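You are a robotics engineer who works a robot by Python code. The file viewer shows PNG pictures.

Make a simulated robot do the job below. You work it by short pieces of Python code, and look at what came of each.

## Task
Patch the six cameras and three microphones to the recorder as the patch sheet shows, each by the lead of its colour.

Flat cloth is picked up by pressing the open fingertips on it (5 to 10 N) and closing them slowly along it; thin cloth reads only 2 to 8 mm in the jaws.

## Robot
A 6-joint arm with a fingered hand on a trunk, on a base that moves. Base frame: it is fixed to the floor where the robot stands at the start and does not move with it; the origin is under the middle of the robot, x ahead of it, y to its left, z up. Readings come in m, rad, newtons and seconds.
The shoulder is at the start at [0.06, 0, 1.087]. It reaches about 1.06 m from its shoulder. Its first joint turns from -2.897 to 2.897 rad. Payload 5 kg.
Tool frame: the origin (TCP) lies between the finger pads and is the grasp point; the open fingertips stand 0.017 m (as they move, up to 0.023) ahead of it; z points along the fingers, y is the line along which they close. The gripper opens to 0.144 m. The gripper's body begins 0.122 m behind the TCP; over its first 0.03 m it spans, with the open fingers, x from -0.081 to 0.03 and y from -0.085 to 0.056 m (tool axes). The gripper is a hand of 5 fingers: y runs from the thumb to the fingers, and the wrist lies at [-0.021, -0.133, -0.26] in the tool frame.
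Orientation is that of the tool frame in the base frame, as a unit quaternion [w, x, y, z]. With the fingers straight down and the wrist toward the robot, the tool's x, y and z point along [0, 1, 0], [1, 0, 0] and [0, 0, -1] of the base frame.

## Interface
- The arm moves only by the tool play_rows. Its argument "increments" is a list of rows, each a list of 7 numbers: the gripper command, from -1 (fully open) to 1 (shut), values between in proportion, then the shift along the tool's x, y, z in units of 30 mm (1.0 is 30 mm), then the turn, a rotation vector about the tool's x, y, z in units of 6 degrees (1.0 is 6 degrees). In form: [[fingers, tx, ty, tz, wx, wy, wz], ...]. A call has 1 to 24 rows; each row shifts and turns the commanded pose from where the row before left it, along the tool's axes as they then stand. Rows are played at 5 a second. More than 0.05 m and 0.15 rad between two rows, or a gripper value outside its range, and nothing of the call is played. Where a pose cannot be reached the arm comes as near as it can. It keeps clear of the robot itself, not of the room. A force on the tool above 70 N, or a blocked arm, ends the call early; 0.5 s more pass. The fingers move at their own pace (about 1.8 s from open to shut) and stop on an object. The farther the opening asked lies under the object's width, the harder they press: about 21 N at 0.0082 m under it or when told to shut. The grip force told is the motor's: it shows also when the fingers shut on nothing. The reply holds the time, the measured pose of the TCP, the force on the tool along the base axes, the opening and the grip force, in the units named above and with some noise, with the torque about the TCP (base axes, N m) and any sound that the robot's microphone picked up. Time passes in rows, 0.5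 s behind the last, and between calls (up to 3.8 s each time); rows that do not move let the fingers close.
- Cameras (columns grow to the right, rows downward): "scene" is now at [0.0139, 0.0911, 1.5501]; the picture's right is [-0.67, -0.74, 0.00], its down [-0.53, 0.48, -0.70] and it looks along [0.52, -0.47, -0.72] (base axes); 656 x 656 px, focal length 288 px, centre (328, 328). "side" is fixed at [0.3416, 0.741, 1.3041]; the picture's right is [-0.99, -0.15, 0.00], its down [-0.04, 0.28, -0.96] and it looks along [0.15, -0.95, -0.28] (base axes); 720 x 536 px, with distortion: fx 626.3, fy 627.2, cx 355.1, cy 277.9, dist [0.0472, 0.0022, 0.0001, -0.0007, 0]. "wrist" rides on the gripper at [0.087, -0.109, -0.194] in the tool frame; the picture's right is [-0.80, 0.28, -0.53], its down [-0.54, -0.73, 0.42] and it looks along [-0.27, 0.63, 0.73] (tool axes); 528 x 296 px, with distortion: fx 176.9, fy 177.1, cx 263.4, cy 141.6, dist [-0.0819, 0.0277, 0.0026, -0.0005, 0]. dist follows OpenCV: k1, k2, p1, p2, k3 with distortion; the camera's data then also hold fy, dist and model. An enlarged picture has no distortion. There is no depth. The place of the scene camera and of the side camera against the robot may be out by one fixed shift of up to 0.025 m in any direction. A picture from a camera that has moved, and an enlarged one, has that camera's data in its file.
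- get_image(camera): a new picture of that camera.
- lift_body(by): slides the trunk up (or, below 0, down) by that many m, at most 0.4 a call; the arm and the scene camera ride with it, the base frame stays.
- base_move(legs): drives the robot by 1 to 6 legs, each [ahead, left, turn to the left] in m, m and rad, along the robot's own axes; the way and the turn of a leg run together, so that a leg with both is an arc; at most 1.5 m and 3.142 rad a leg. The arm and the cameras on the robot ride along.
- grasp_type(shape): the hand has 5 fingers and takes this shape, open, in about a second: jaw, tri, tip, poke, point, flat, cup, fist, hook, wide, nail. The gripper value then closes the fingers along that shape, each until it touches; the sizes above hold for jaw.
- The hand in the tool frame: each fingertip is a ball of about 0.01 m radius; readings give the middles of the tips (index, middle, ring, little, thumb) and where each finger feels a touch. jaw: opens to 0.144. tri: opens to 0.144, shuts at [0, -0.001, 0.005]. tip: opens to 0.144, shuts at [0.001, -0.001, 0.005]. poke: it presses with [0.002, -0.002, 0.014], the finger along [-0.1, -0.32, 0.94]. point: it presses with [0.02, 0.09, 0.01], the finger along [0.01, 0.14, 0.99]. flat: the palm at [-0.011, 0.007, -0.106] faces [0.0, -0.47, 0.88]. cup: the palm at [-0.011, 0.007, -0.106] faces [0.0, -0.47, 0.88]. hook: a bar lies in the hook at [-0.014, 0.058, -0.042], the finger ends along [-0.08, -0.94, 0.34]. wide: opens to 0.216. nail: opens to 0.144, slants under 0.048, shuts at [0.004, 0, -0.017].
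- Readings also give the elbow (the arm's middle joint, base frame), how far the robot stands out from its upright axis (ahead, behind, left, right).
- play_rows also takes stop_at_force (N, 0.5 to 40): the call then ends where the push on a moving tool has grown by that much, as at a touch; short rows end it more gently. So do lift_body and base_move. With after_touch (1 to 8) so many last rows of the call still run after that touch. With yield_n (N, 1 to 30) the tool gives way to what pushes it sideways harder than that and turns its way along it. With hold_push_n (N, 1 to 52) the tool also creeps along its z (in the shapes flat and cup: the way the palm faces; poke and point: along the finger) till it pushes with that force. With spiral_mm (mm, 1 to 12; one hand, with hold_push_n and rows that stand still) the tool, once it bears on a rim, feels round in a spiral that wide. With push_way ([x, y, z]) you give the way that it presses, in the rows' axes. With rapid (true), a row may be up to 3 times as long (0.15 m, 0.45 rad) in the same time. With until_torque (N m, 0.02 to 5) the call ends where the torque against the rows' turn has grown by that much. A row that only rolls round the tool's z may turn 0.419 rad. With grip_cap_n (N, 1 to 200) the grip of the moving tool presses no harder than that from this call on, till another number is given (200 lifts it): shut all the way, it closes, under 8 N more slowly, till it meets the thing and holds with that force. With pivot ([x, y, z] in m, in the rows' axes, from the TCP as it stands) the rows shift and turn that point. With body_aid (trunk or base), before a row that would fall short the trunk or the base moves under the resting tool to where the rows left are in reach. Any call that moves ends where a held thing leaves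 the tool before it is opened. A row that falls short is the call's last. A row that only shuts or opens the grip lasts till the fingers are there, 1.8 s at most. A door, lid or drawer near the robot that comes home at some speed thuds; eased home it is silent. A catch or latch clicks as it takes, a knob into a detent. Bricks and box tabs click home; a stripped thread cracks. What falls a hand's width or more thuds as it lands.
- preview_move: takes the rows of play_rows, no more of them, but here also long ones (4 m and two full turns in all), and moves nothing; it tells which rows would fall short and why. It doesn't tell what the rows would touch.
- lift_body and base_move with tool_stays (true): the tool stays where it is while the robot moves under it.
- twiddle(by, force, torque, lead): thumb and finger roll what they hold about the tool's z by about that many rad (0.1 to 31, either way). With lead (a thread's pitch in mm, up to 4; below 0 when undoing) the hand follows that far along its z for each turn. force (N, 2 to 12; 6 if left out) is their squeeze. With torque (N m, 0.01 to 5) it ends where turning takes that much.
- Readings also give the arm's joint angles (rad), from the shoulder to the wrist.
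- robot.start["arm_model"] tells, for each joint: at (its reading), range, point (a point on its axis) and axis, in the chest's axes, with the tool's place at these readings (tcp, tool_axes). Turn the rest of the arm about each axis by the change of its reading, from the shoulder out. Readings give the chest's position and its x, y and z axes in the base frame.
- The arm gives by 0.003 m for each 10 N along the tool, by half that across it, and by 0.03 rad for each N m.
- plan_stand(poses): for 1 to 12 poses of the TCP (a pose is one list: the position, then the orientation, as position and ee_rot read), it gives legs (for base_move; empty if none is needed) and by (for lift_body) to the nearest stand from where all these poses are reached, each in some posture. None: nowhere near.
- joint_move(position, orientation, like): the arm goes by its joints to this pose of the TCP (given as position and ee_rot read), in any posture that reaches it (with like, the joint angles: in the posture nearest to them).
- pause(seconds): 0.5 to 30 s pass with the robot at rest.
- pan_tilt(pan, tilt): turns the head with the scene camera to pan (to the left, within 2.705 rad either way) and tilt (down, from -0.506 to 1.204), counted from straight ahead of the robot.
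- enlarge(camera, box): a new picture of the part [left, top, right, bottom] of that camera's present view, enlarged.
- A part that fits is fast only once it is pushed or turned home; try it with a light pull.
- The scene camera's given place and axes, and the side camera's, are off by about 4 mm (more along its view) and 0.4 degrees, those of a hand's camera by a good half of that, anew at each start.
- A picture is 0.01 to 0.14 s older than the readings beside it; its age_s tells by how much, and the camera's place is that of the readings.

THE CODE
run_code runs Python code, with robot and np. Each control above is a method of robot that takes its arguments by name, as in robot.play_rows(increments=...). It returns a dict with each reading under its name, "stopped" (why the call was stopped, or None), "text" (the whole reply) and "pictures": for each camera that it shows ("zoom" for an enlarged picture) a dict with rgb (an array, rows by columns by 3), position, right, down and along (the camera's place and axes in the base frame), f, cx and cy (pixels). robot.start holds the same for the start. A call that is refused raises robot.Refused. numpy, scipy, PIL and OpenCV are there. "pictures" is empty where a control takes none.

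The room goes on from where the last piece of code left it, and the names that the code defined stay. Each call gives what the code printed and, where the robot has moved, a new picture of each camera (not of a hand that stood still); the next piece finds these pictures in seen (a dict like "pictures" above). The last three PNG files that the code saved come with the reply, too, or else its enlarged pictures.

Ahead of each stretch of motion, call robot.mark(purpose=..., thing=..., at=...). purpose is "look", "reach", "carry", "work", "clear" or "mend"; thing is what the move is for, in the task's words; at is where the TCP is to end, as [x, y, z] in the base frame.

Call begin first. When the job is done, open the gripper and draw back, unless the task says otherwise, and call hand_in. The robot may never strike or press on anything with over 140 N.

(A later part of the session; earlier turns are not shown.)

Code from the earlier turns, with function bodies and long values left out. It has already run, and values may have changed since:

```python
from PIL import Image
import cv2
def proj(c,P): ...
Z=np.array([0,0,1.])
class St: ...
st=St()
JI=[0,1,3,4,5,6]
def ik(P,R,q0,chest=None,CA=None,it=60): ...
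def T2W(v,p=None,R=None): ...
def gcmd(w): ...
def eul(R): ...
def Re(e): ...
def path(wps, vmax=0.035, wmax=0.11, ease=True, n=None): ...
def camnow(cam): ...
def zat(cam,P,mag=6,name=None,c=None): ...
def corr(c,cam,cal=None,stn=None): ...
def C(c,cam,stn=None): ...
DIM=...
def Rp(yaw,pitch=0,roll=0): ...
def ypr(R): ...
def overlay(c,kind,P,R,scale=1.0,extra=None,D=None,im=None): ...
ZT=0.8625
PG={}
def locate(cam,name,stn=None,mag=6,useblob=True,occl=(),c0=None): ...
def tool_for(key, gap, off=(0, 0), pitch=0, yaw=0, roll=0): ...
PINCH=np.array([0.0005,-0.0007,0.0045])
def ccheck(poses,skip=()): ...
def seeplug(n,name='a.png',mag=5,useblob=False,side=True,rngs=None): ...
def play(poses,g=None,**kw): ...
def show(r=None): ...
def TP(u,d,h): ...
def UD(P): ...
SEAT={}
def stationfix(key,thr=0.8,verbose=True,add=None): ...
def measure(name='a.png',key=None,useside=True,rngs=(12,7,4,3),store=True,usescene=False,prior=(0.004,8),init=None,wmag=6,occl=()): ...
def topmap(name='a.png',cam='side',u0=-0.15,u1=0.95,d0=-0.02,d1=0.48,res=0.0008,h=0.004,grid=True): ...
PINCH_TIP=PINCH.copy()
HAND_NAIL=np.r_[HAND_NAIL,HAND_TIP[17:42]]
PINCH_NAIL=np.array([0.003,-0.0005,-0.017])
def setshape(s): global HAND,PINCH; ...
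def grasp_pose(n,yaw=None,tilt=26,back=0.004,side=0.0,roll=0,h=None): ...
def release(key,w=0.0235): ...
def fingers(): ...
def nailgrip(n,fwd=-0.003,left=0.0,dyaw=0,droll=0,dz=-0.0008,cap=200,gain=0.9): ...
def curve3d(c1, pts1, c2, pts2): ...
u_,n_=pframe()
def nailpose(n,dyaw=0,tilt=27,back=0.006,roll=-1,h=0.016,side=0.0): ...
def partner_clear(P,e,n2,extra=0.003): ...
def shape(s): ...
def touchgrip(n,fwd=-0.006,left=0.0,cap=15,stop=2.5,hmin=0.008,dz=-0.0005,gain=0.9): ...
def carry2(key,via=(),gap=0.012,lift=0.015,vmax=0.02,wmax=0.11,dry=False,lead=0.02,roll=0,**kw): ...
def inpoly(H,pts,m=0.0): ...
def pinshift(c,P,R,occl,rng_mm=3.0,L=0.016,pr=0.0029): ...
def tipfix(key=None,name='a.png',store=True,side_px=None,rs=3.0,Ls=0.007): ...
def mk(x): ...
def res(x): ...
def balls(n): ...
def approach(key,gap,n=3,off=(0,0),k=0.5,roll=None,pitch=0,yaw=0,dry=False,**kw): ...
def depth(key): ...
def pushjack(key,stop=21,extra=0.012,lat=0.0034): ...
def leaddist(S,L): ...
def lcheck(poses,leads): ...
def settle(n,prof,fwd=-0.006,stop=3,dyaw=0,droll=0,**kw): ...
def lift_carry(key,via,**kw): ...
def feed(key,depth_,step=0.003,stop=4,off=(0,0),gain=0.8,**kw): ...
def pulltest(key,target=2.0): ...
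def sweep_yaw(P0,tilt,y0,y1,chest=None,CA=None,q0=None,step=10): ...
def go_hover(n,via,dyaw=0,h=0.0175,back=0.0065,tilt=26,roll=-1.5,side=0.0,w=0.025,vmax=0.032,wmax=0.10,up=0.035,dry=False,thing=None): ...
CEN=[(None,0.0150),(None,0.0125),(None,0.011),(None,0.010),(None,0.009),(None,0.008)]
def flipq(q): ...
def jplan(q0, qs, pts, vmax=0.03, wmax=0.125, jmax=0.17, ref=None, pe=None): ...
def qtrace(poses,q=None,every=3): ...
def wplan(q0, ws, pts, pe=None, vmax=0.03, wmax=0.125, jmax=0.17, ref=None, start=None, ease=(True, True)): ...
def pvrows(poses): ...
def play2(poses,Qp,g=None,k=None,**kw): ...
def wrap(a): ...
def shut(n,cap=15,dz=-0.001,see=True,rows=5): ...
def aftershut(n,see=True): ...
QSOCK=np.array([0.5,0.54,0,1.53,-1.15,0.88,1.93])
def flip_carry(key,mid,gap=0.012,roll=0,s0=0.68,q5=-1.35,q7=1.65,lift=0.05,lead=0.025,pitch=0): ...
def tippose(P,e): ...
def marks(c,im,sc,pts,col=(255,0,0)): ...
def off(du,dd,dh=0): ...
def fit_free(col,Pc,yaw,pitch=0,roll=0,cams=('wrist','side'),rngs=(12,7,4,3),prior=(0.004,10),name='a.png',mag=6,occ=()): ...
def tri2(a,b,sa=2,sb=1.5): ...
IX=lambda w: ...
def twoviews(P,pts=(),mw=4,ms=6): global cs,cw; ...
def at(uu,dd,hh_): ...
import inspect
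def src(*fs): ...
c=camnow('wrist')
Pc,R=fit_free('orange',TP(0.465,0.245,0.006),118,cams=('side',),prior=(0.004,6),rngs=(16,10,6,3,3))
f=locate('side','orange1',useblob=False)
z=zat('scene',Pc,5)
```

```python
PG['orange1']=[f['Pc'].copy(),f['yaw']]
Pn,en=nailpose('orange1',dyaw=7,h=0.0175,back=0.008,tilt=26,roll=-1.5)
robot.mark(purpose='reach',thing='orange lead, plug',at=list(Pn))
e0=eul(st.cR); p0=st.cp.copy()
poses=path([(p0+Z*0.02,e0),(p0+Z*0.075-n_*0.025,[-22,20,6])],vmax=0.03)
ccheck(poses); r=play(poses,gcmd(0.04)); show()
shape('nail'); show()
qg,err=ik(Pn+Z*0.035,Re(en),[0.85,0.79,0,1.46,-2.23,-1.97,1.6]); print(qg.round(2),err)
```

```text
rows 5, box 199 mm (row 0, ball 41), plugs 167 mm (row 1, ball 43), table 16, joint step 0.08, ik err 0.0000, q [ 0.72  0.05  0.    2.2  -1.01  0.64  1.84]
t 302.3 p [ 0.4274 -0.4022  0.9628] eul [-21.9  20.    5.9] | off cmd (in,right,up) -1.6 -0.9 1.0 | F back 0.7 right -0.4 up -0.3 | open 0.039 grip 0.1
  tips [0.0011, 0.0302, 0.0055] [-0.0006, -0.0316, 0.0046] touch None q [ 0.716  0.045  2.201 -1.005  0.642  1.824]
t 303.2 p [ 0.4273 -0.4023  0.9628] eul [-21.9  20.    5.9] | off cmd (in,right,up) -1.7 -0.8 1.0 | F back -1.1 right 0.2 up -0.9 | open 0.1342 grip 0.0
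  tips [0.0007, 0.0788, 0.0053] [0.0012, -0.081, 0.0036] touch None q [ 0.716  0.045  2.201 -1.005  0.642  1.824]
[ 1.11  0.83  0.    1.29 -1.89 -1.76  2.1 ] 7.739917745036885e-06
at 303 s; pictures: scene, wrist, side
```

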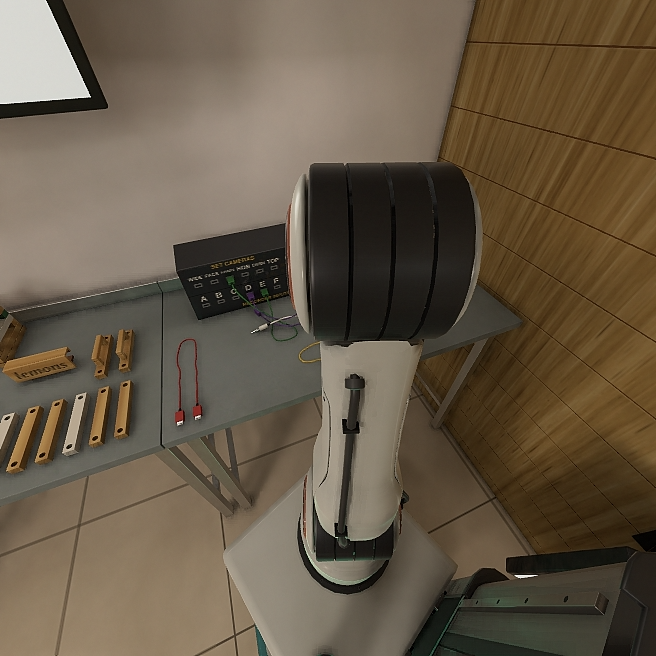

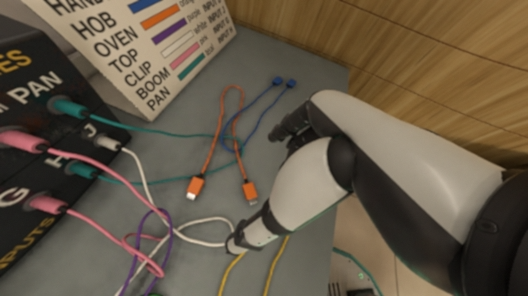

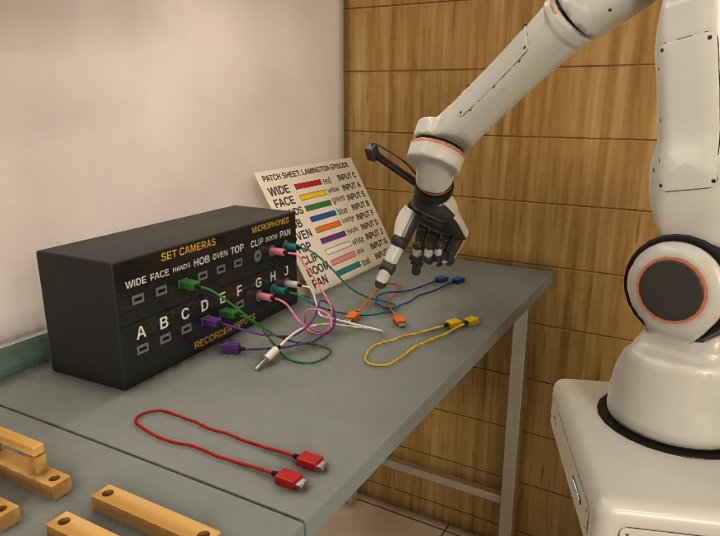

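```python
Pc,R=fit_free('orange',PG['orange1'][0],PG['orange1'][1],prior=(0.004,6),rngs=(12,7,4,3))
PG['orange1']=[np.r_[Pc[:2],ZT+0.0057],ypr(R)[0]]
Pc2,R2=fit_free('orange',TP(0.44,0.148,0.009),72,-10,prior=(0.006,10),rngs=(16,10,6,3,3),name='b.png')
Pn,en=nailpose('orange1',dyaw=7,h=0.0175,back=0.008,tilt=26,roll=-1.5); Rn=Re(en)
P1=Pn+Z*0.035
qg,err=ik(P1,Rn,[0.85,0.79,0,1.46,-2.23,-1.97,1.6]); print(qg.round(2),err)
pin0=st.cp+st.cR@PINCH; print(UD(pin0))
poses,Qp=wplan(st.q.copy(),[(0.3,(-1.15,0,1.7)),(1,qg[4:7])],[(0.35,TP(0.47,0.27,0.125)),(0.7,TP(0.465,0.255,0.10)),(1.0,P1+Rn@PINCH)],pe=(P1,Rn),ease=(True,False))
poses+=[(Pn+Z*0.016,Rn),(Pn+Z*0.006,Rn),(Pn+Z*0.0018,Rn),(Pn,Rn)]; Qp=np.r_[Qp,[qg]*4]
ccheck(poses); _=qtrace(poses); print(pvrows(poses[:24]))
```

```text
orange centre [0.4626 0.2437 0.0057] ypr [109.3  -0.6   0.5] [77, 54] 0.05
orange centre [0.4366 0.1533 0.0074] ypr [71.7 -7.7  1.6] [82, 57] 0.03
[ 1.1   0.86  0.    1.23 -1.89 -1.83  2.11] 5.914617179187284e-06
[0.4542 0.2505 0.1191]
rows 25, box 152 mm (row 20, ball 27), plugs 123 mm (row 21, ball 23), table 7, joint step 0.17, ik err 0.0001, q [ 1.1   0.91  0.    1.23 -1.91 -1.77  2.05]
0 [0.455 0.25  0.103] [-19.  20.   5.] [ 0.73  0.04  2.22 -1.02  0.59  1.82]
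3 [0.466 0.263 0.108] [ 2. 22. -2.] [ 0.87 -0.04  2.34 -1.1   0.22  1.72]
6 [0.469 0.264 0.107] [24. 23. -8.] [ 1.05 -0.01  2.37 -1.23 -0.26  1.71]
9 [0.465 0.256 0.095] [ 46.  25. -11.] [ 1.2   0.15  2.25 -1.38 -0.7   1.76]
12 [0.46  0.249 0.08 ] [ 67.  28. -12.] [ 1.26  0.37  2.02 -1.54 -1.08  1.85]
15 [0.46  0.245 0.065] [ 87.  28. -11.] [ 1.24  0.57  1.73 -1.68 -1.39  1.94]
18 [0.462 0.243 0.047] [106.  26.  -7.] [ 1.17  0.75  1.43 -1.81 -1.66  2.04]
21 [0.465 0.241 0.017] [116.  26.  -2.] [ 1.1   0.89  1.23 -1.9  -1.8   2.08]
24 [0.465 0.241 0.001] [116.  26.  -2.] [ 1.1   0.91  1.23 -1.91 -1.77  2.05]
24 [0.465 0.241 0.001] [116.  26.  -2.] [ 1.1   0.91  1.23 -1.91 -1.77  2.05]
every row is in reach
at 303 s; pictures: scene, wrist, side, a.png, b.png
```

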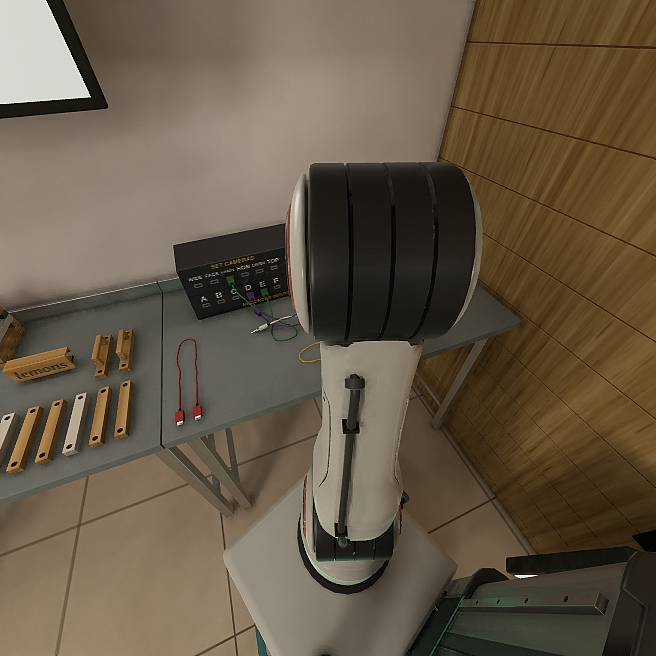

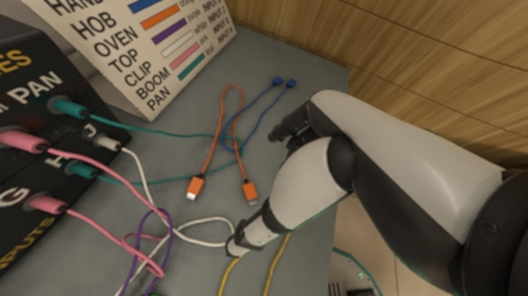

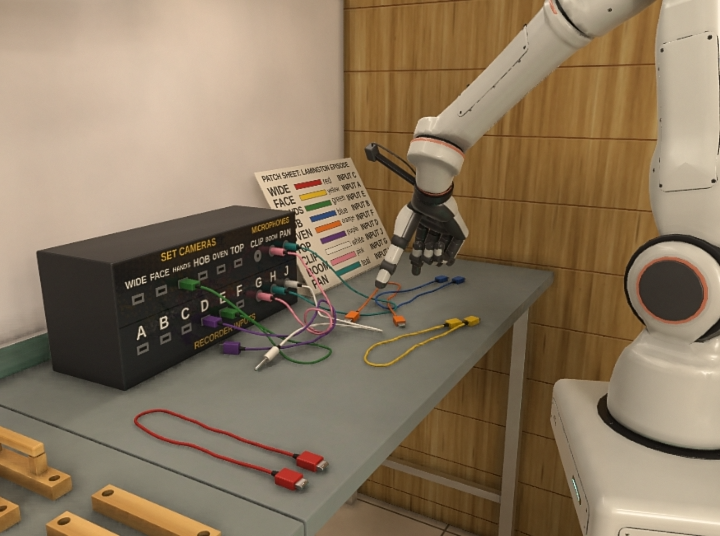

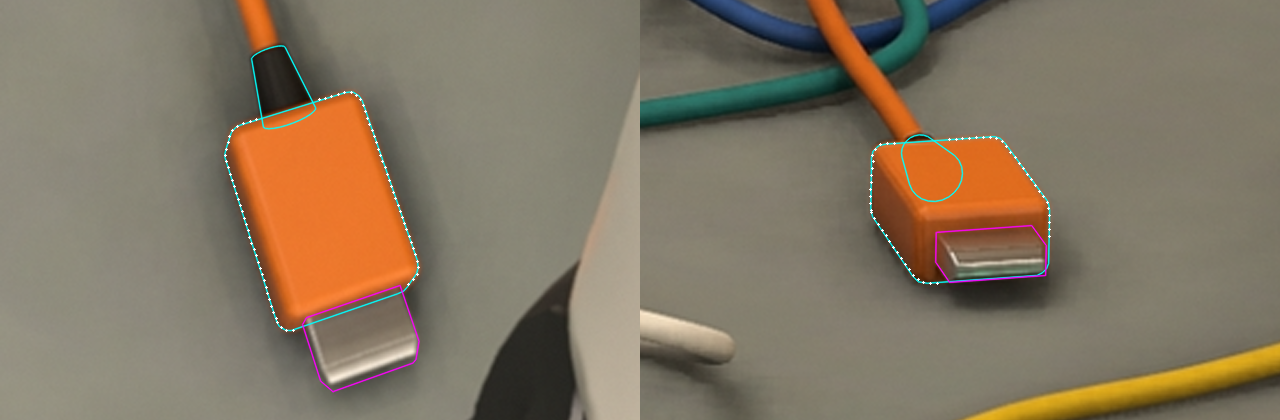

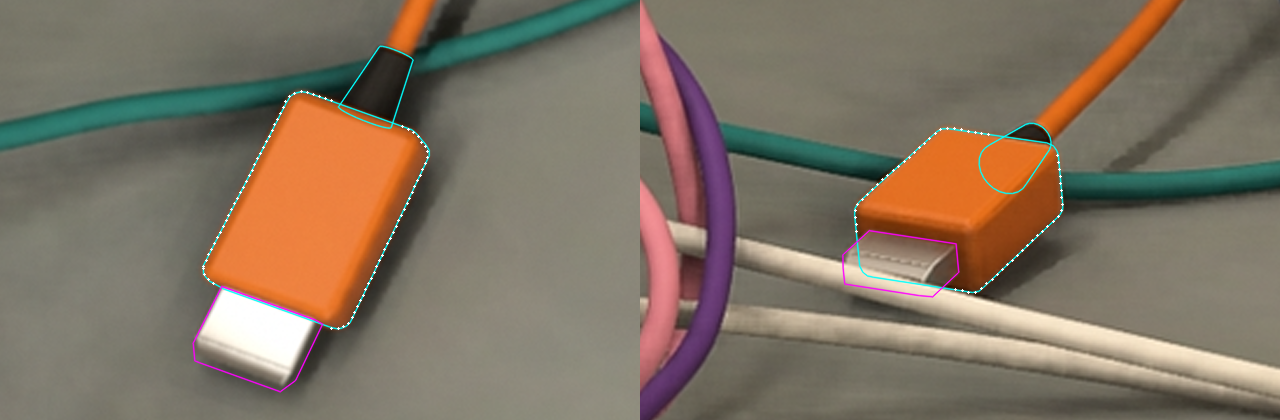

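```python
poses=poses[:-2]+poses[-1:]; Qp=Qp[:len(poses)]
robot.mark(purpose='reach',thing='orange lead, plug',at=list(Pn))
r=play2(poses,Qp,gcmd(0.026))
seeplug('orange1')
```

```text
after row 24 q [ 1.1   0.91  1.24 -1.91 -1.77  2.05] off plan 0.06 None
t 308.6 p [ 0.4292 -0.4173  0.8605] eul [116.4  26.1  -1.7] | off cmd (in,right,up) -1.0 1.0 -0.1 | F back -0.4 right -0.4 up 0.0 | open 0.0253 grip 0.1
  tips [0.0037, 0.023, -0.0156] [0.003, -0.0242, -0.0171] touch None q [ 1.101  0.908  1.239 -1.911 -1.772  2.047]
orange1 moved [-0.1  2.   0.3] yaw 110.0 pts 86 err 0.2
   index ball from plug middle (fwd,left,over table) [ -6.5 -21.1  17.1]
   thumb ball from plug middle (fwd,left,over table) [-12.4  25.7  16.8]
at 309 s; pictures: scene, wrist, side, a.png
```

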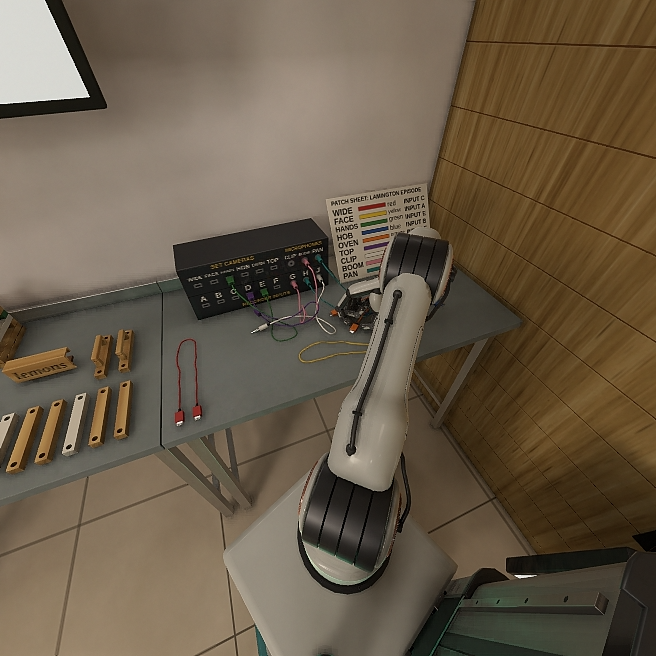

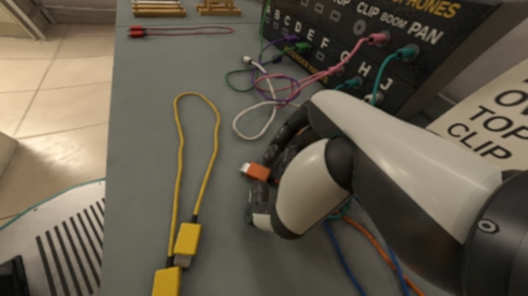

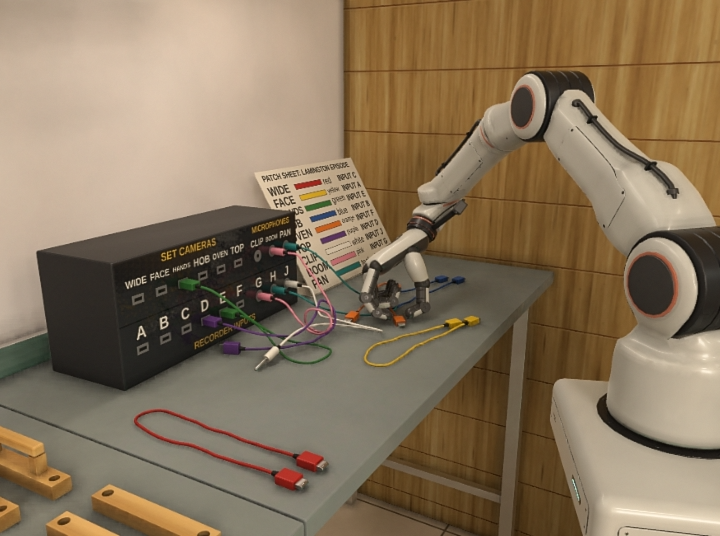

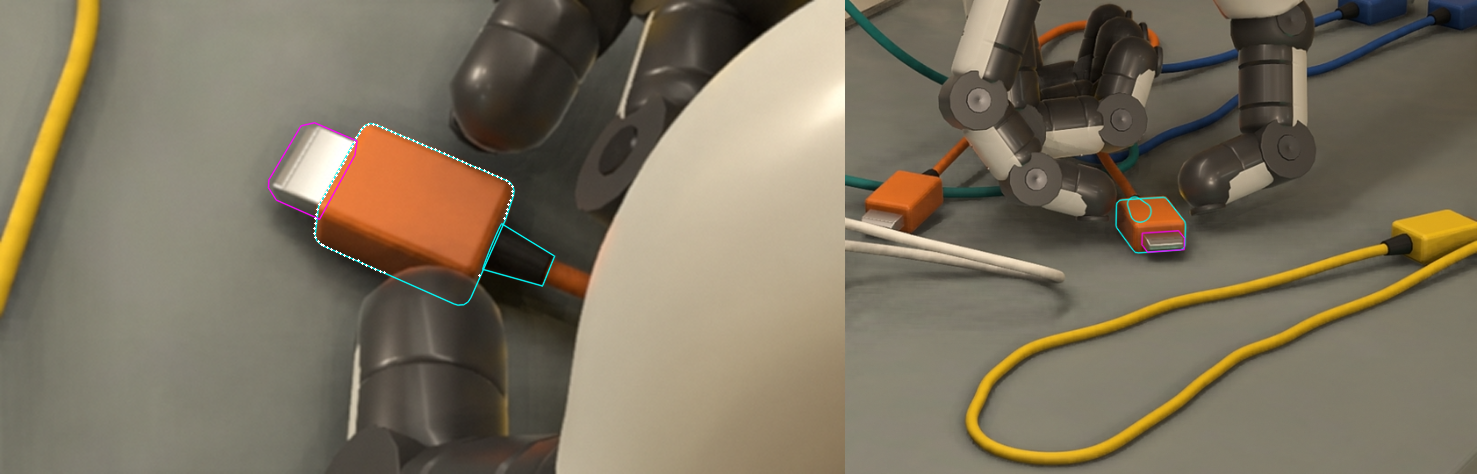

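```python
r=settle('orange1',CEN,fwd=-0.007)
```

```text
STOPPED: stopped in row 6: the force on the tool changed by as much as was asked; the commanded pose now lies on the ro
t 310.4 p [ 0.431  -0.4142  0.8559] eul [116.4  25.8  -1.6] | off cmd (in,right,up) 0.0 1.0 0.6 | F back -0.1 right 0.6 up 0.0 | open 0.0263 grip 0.1
  tips [0.0037, 0.023, -0.0156] [0.0031, -0.024, -0.0177] touch [None, None, None, None, [-0.0038, -0.0273, -0.0086]] q [ 1.098  0.909  1.25  -1.916 -1.754  2.035]
balls [[-4.1, -23.9, 12.4], [-10.3, 22.7, 12.9]]
at 310 s; pictures: scene, wrist, side
```

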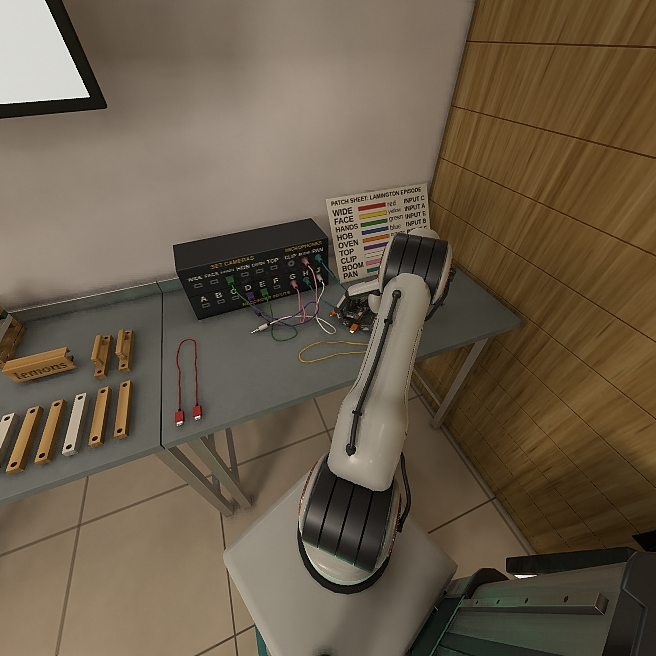

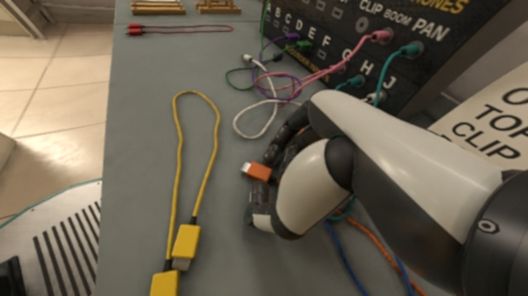

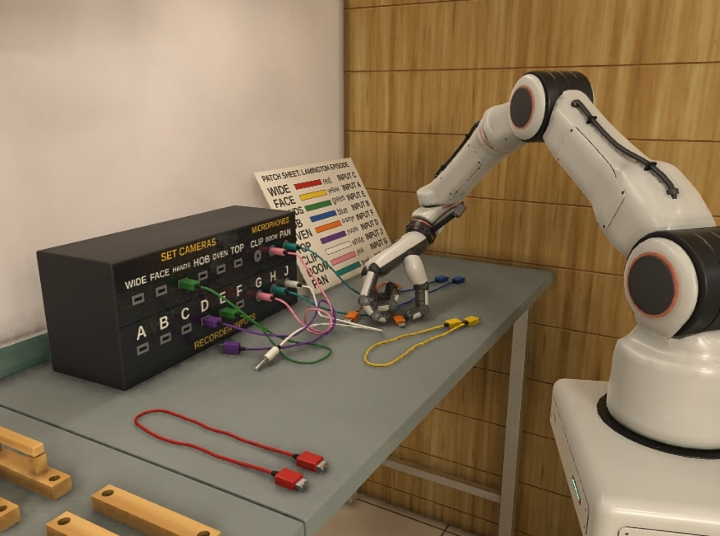

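```python
shut('orange1')
```

```text
t 312.3 p [ 0.4311 -0.415   0.8546] eul [116.4  25.8  -1.6] | off cmd (in,right,up) 0.4 1.7 0.3 | F back -0.2 right -0.1 up 1.4 | open 0.0154 grip 6.6
  tips [0.0042, 0.0167, -0.0158] [0.003, -0.02, -0.0189] touch [[0.0052, 0.0104, -0.0159], None, None, None, [0.0026, -0.0129, -0.0177]] q [ 1.098  0.911  1.248 -1.916 -1.754  2.033]
orange1 moved [-0.3  0.6  0. ] yaw 114.4 pts 60 err 0.29
   index ball from plug middle (fwd,left,over table) [ -7.1 -15.7  11.4]
   thumb ball from plug middle (fwd,left,over table) [-10.3  20.9  12.7]
 finger 0 in plug frame: touch [-20.4  -9.4   5.7] ball [-21.1 -15.7   5.4]
 finger 4 in plug frame: touch [-24.   13.8   5.7] ball [-24.3  20.9   6.7]
plug in tool [21.3  1.3 -2. ]
at 312 s; pictures: scene, wrist, side, a.png
```

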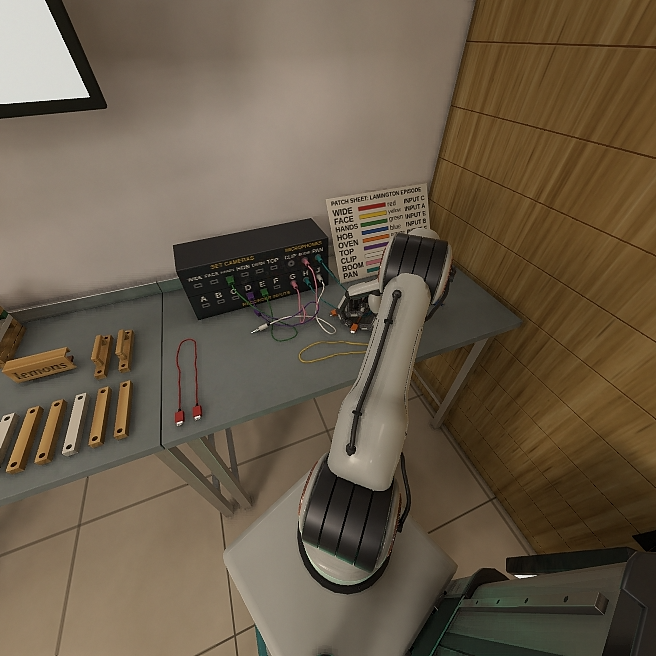

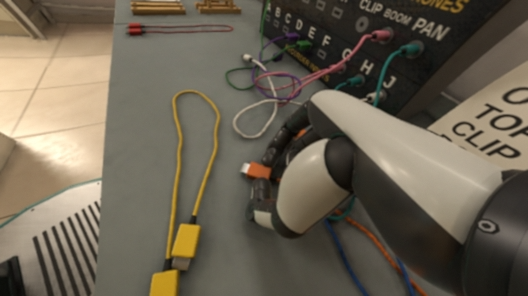

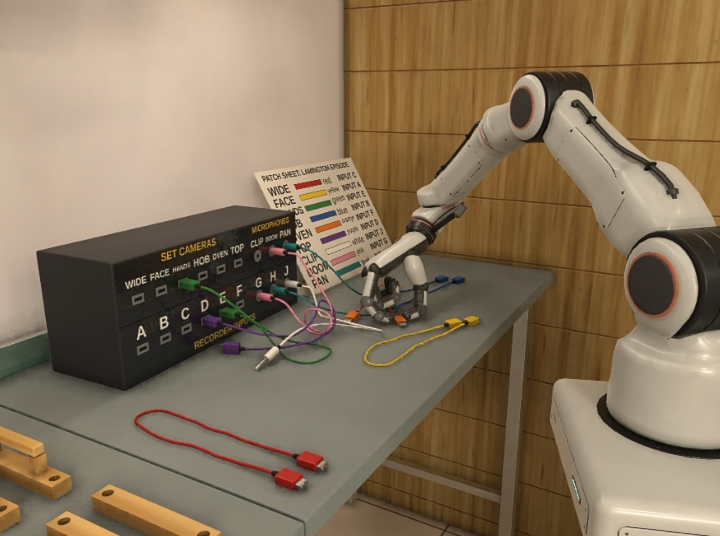

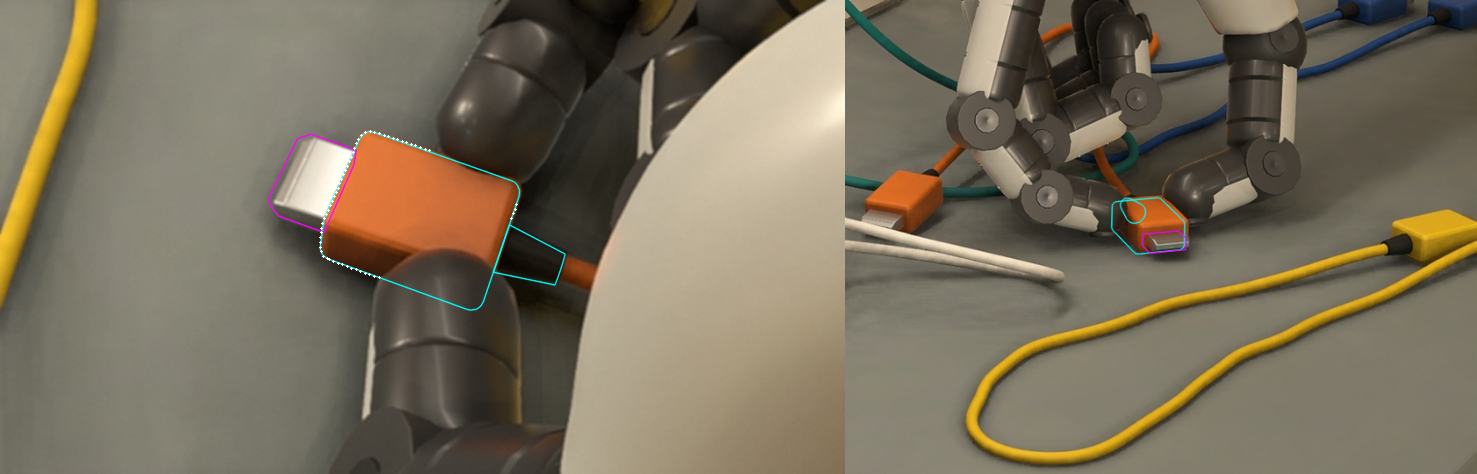

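```python
measure()
PINKU=[TP(0.388,0.03,0.135),TP(0.385,0.07,0.125),TP(0.375,0.115,0.07),TP(0.365,0.15,0.02)]
TEALU=[TP(0.436,0.03,0.135),TP(0.45,0.07,0.11),TP(0.5,0.13,0.04),TP(0.55,0.17,0.01)]
poses,Qp=flip_carry('L6',[(0.45,TP(0.41,0.255,0.115)),(0.8,TP(0.295,0.16,0.10))],gap=0.012,s0=0.72,q5=-1.3,q7=1.75,pitch=-3)
ccheck(poses); _=qtrace(poses); lcheck(poses,[PINKU,TEALU]); print(pvrows(poses[:24]))
for g,pt in((-0.005,-3),(-0.005,-6),(-0.0065,-3)):
    Pt,Rt=tool_for('L6',g,pitch=pt); print(g,pt,end=' '); ccheck([(Pt,Rt)])
```

```text
plug in tool [21.8 -0.  -2.8] ypr in grip [-1.   0.8 -0.4] pts [73, 38] err mm 0.04 wrist shift [-0.6 -0.  -0.3]
rows 27, box 35 mm (row 26, ball 0), plugs 3 mm (row 26, ball 2), table 5, joint step 0.17, ik err 0.0001, q [ 0.26  0.56  0.    1.7  -1.26  0.95  2.21]
0 [ 0.461  0.242 -0.001] [116.  26.  -2.] [ 1.1   0.9   1.26 -1.92 -1.75  2.04]
3 [0.46  0.239 0.036] [107.  24.  -8.] [ 1.17  0.75  1.46 -1.81 -1.61  1.96]
6 [0.457 0.237 0.067] [ 88.  25. -13.] [ 1.23  0.55  1.77 -1.65 -1.35  1.86]
9 [0.429 0.244 0.092] [ 67.  26. -13.] [ 1.2   0.27  2.12 -1.5  -1.    1.79]
12 [0.385 0.246 0.098] [46. 24. -9.] [ 1.01  0.02  2.37 -1.37 -0.54  1.76]
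15 [0.318 0.195 0.09 ] [36. 19. -5.] [ 0.66  0.03  2.33 -1.29 -0.05  1.74]
18 [0.288 0.138 0.077] [17. 17. -2.] [ 0.42  0.18  2.14 -1.29  0.41  1.9 ]
21 [0.281 0.094 0.058] [-5. 20.  0.] [ 0.3   0.37  1.95 -1.28  0.74  2.12]
24 [0.28  0.053 0.044] [-18.  23.   1.] [ 0.26  0.53  1.75 -1.27  0.94  2.24]
26 [0.28  0.041 0.044] [-18.  23.   1.] [ 0.26  0.56  1.7  -1.26  0.95  2.21]
leads [[64, 6], [66, 7], [76, 19], [85, 34], [95, 51], [105, 64], [111, 75], [114, 87], [116, 97], [118, 108], [119, 118], [119, 126], [110, 126], [93, 122], [76, 116], [64, 112], [54, 109], [44, 104], [36, 99], [29, 95], [24, 92], [21, 91], [20, 90], [21, 91], [26, 89], [30, 87], [31, 86]]
every row is in reach
-0.005 -3 rows 1, box 18 mm (row 0, ball 0), plugs -4 mm (row 0, ball 2), table 51, joint step 2.72, ik err 0.0000, q [ 0.26  0.6   0.    1.63 -1.24  0.97  2.17]
-0.005 -6 rows 1, box 18 mm (row 0, ball 0), plugs -3 mm (row 0, ball 2), table 52, joint step 2.78, ik err 0.0000, q [ 0.26  0.62  0.    1.58 -1.19  1.02  2.06]
-0.0065 -3 rows 1, box 17 mm (row 0, ball 0), plugs -5 mm (row 0, ball 2), table 51, joint step 2.72, ik err 0.0000, q [ 0.26  0.6   0.    1.63 -1.24  0.97  2.17]
at 312 s; pictures: scene, wrist, side, a.png
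```

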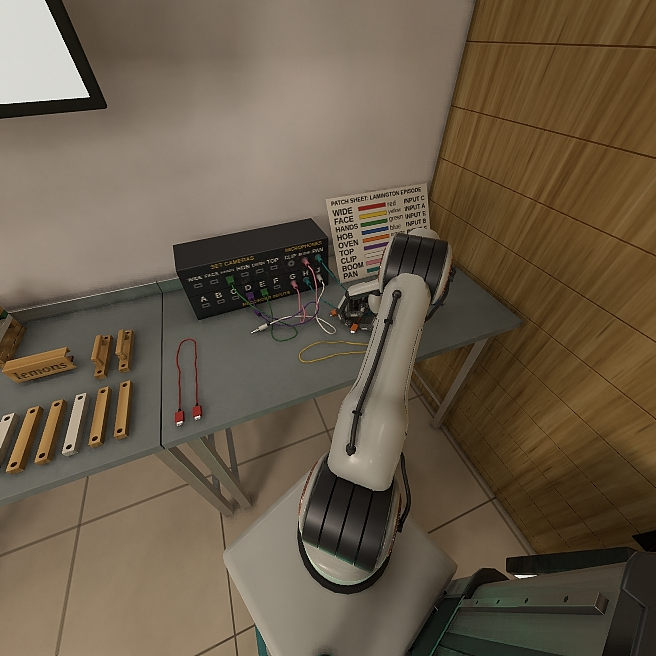

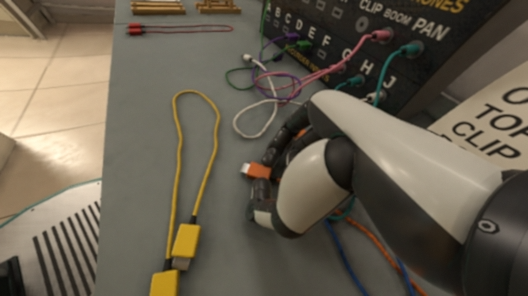

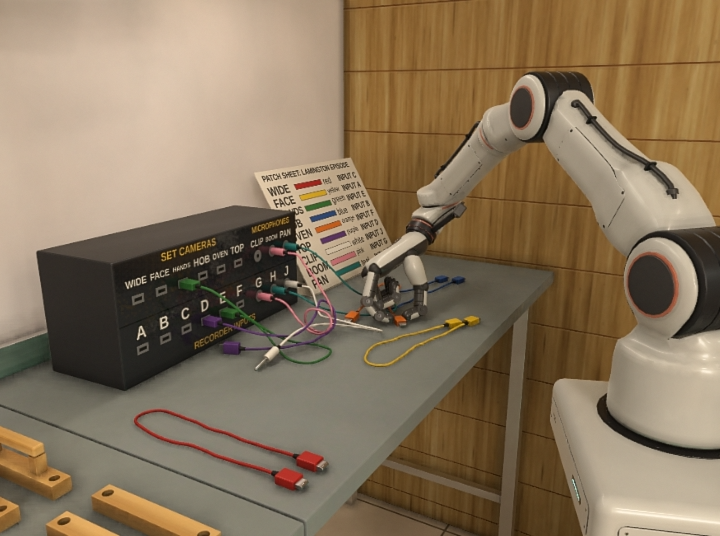

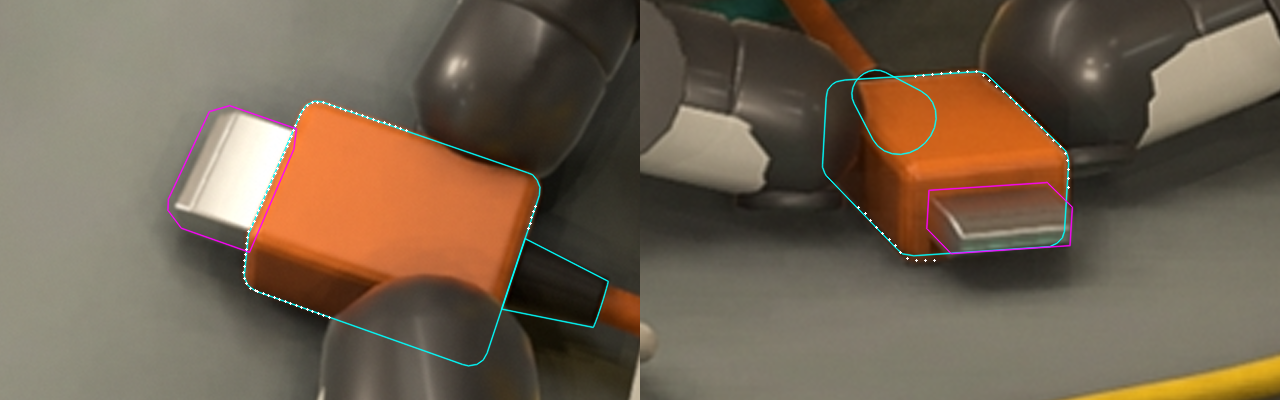

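```python
robot.mark(purpose='carry',thing='orange lead to input F',at=list(poses[-1][0]))
r=play2(poses,Qp,1)
measure(key='L6')
```

```text
after row 24 q [ 0.26  0.51  1.79 -1.28  0.93  2.26] off plan 0.00 None
t 319.7 p [ 0.6809 -0.3086  0.9036] eul [-18.   23.2   0.2] | off cmd (in,right,up) 1.1 0.8 -0.5 | F back -0.7 right 0.2 up -0.6 | open 0.0147 grip 5.8
  tips [0.0042, 0.0167, -0.0158] [0.0036, -0.0192, -0.0191] touch [[0.0046, 0.0094, -0.0156], None, None, None, [0.0049, -0.0096, -0.0171]] q [ 0.26   0.559  1.7   -1.26   0.949  2.21 ]
station fix [ 0.7 -0.   1.8  5.2  0.6 -2.4] ['U4', 'U5'] [('L4', 89), ('L5', 84), ('L7', 57), ('L8', 50)]
plug in tool [20.3 -0.1 -2.9] ypr in grip [-0.1  0.3  3.1] pts [70, 27] err mm 0.04 wrist shift [0.5 0.1 0.2]
tip vs L6: right 0.6 up -1.0 gap 12.3 mm | yaw 1.0 pitch -3.5 roll 3.2
at 320 s; pictures: scene, wrist, side, a.png
```

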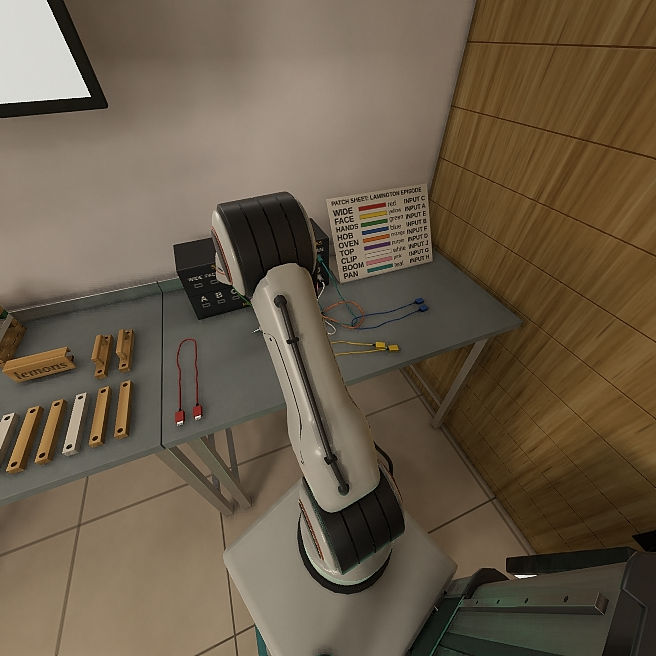

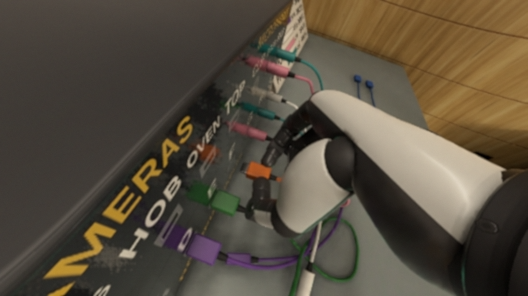

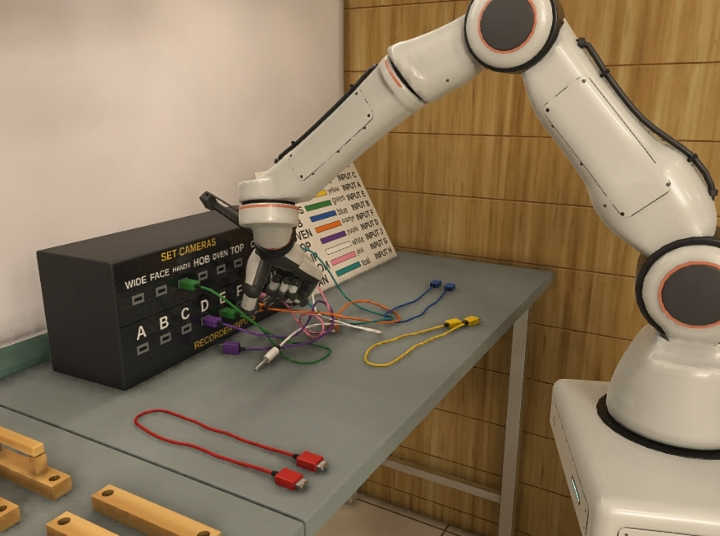

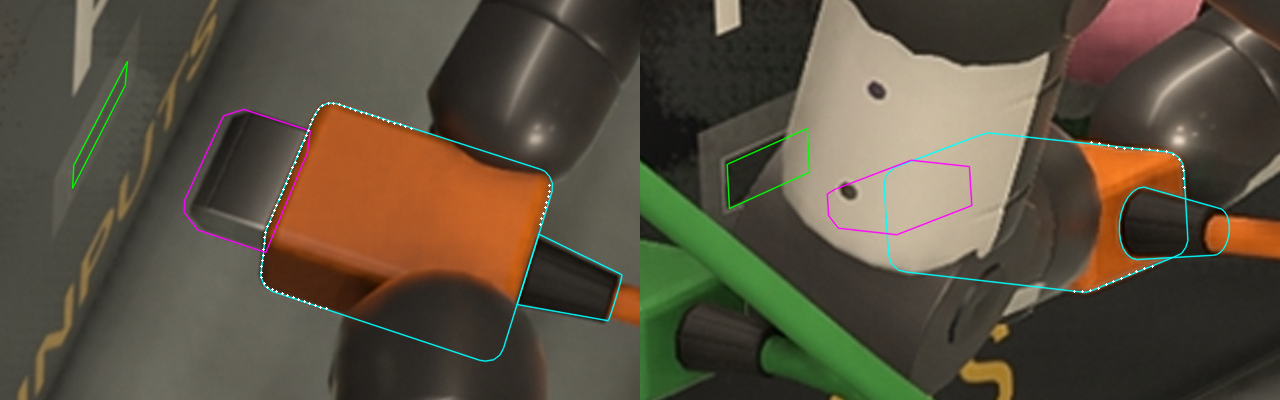

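```python
tt=np.array(st.r['fingertips'][4])
def cyl(cn,r,hl,ax=np.array([1.,0,0]),n=24):
    ax=ax/np.linalg.norm(ax); b1=np.cross(ax,[0,1,0]); b1/=np.linalg.norm(b1); b2=np.cross(ax,b1)
    return [np.array([cn+ax*s*hl+r*(b1*np.cos(t)+b2*np.sin(t)) for t in np.arange(n+1)*2*np.pi/n]) for s in(-1,1)]
def drawpl(c,im,sc,Ls,col=(255,0,0)):
    for L in Ls: cv2.polylines(im,[np.round(((proj(c,L)+.5)*sc-.5)*16).astype(np.int32)],False,col,1,cv2.LINE_AA,4)
    return im
IP=tt+[-0.001,-0.031,-0.008]; X=T2W(IP)
zs=zat('side',X,6); cs=C(zs,'side'); zw=zat('wrist',X,5); cw=corr(zw,'wrist',None,stationfix('L6',verbose=False))
ims=[]
for c,sc,nm in((cs,2.0,'a.png'),(cw,2.4,'b.png')):
    c2=dict(c); c2['rgb']=np.clip(c['rgb']*1.35,0,255).astype(np.uint8)
    im=overlay(c2,'hdmi',SEAT['L5'][1],SEAT['L5'][2],sc)
    drawpl(c,im,sc,[T2W(L) for L in cyl(IP,0.011,0.011)])
    Image.fromarray(im).save(nm)
print(UD(X),UD(T2W(tt)))
```

```text
[0.2312 0.0491 0.07  ] [0.2621 0.0444 0.0629]
at 320 s; pictures: a.png, b.png
```

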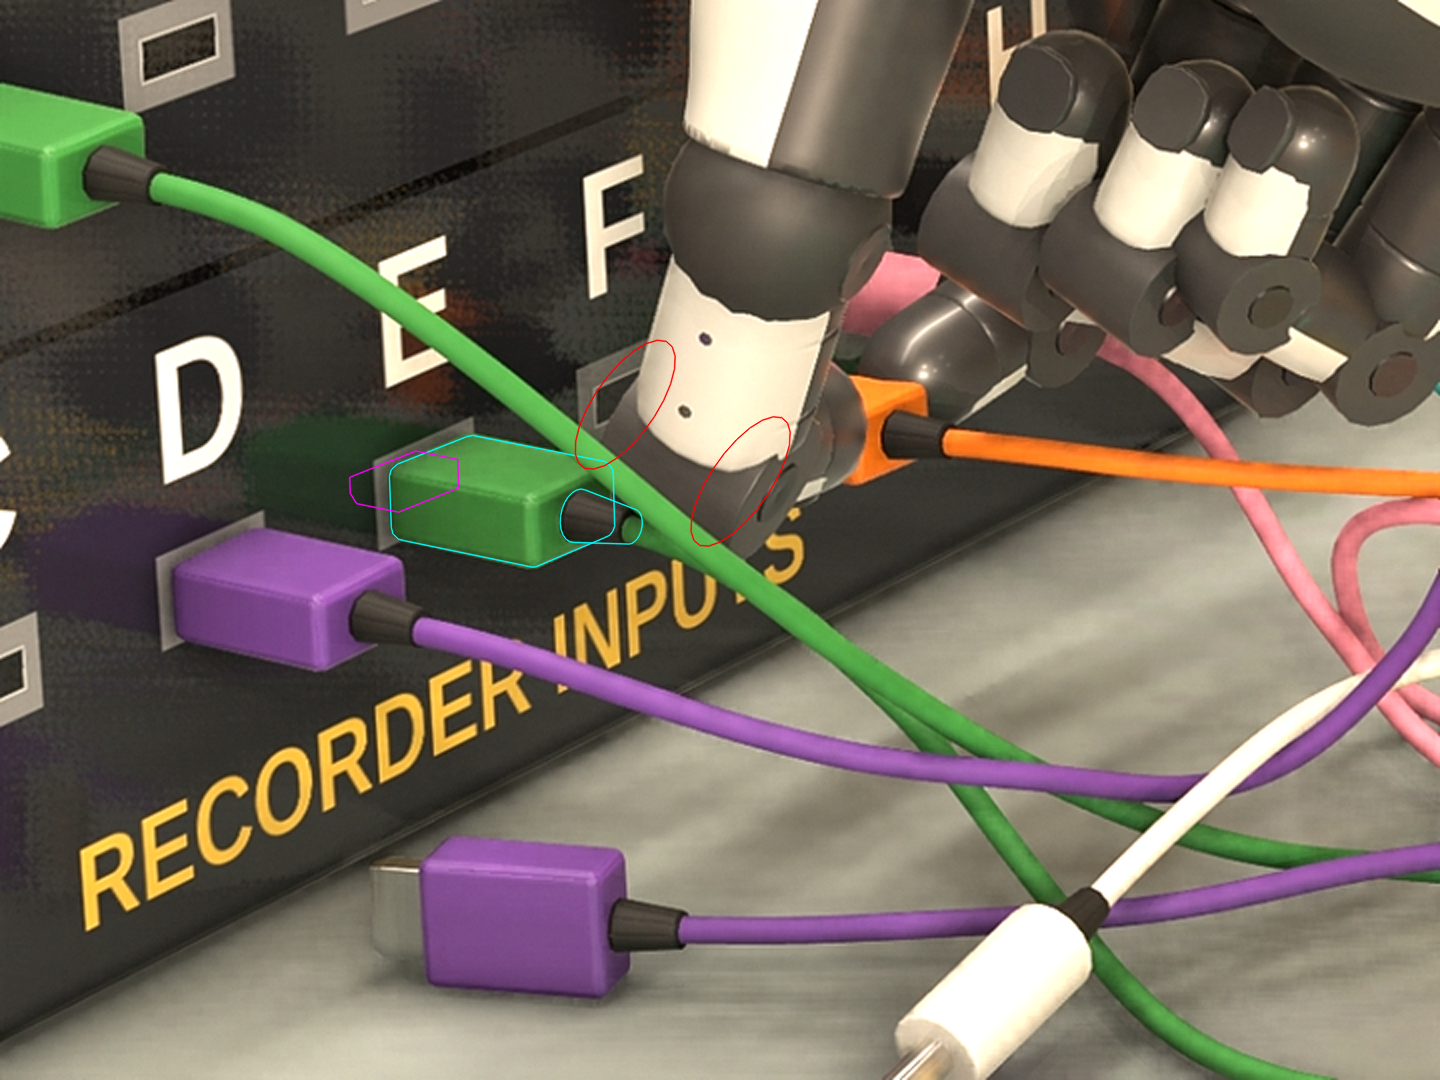

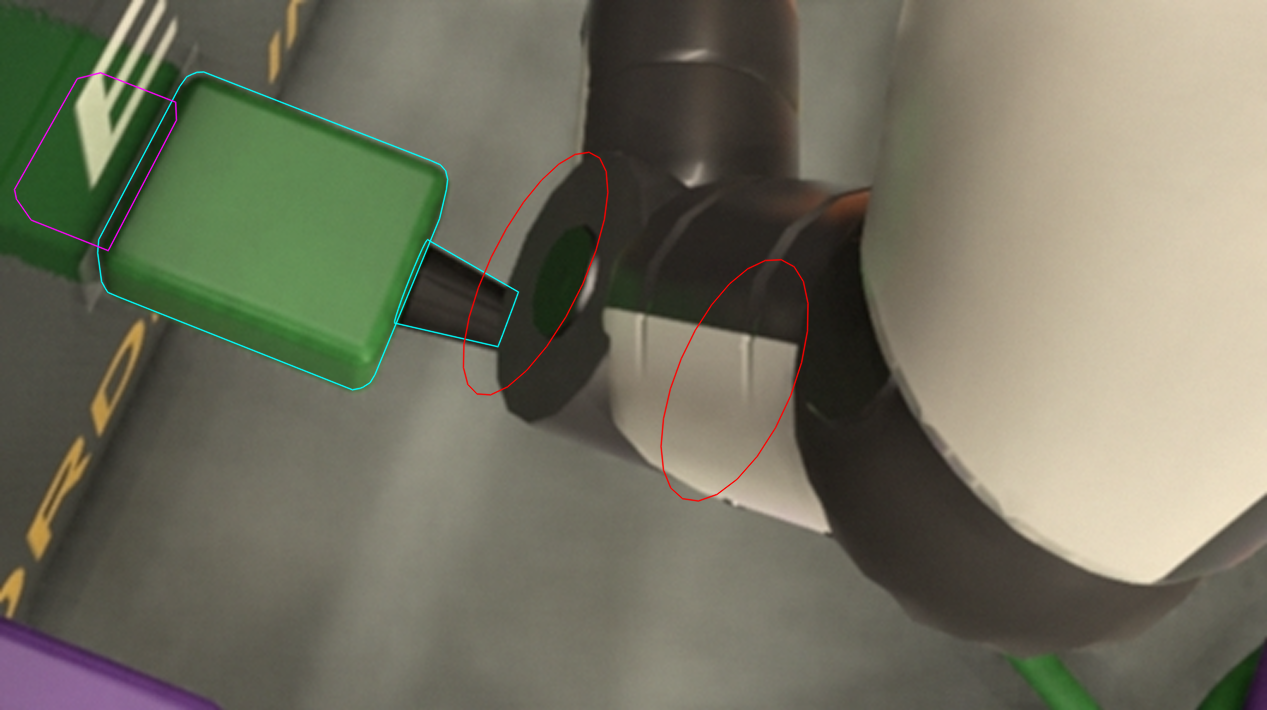

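```python
robot.mark(purpose='carry',thing='orange lead to input F',at=list(tool_for('L6',-0.005,pitch=-5,yaw=3,roll=1.2)[0]))
approach('L6',0.0025,n=3,pitch=-5,yaw=3,roll=1.2)
measure(key='L6')
```

```text
seated: [-15.   21.7  -2. ] rows 1, box 9 mm (row 0, ball 10), plugs -5 mm (row 0, ball 2), table 52, joint step 0.10, ik err 0.0000, q [ 0.26  0.62  0.    1.6  -1.27  0.99  2.12]
t 321.1 p [ 0.6899 -0.3137  0.9049] eul [-15.2  21.8  -1.9] | off cmd (in,right,up) 1.1 1.5 -0.7 | F back 0.5 right 0.2 up 0.7 | open 0.0139 grip 7.1
  tips [0.0045, 0.0162, -0.0146] [0.0023, -0.0198, -0.0176] touch [[0.0038, 0.0089, -0.0159], None, None, None, [0.0028, -0.011, -0.0181]] q [ 0.257  0.586  1.656 -1.278  0.972  2.152]
station fix [ 0.2  0.4 -0.2  2.9  0.1 -4.2] ['U4'] [('L4', 92), ('L5', 65), ('L7', 39), ('L8', 50)]
plug in tool [19.9 -2.2 -2.7] ypr in grip [2.5 0.3 2.5] pts [72, 25] err mm 0.05 wrist shift [0.5 0.1 0.2]
tip vs L6: right -1.4 up -0.9 gap 2.4 mm | yaw 5.4 pitch -5.0 roll 0.9
at 321 s; pictures: scene, wrist, side, a.png
```

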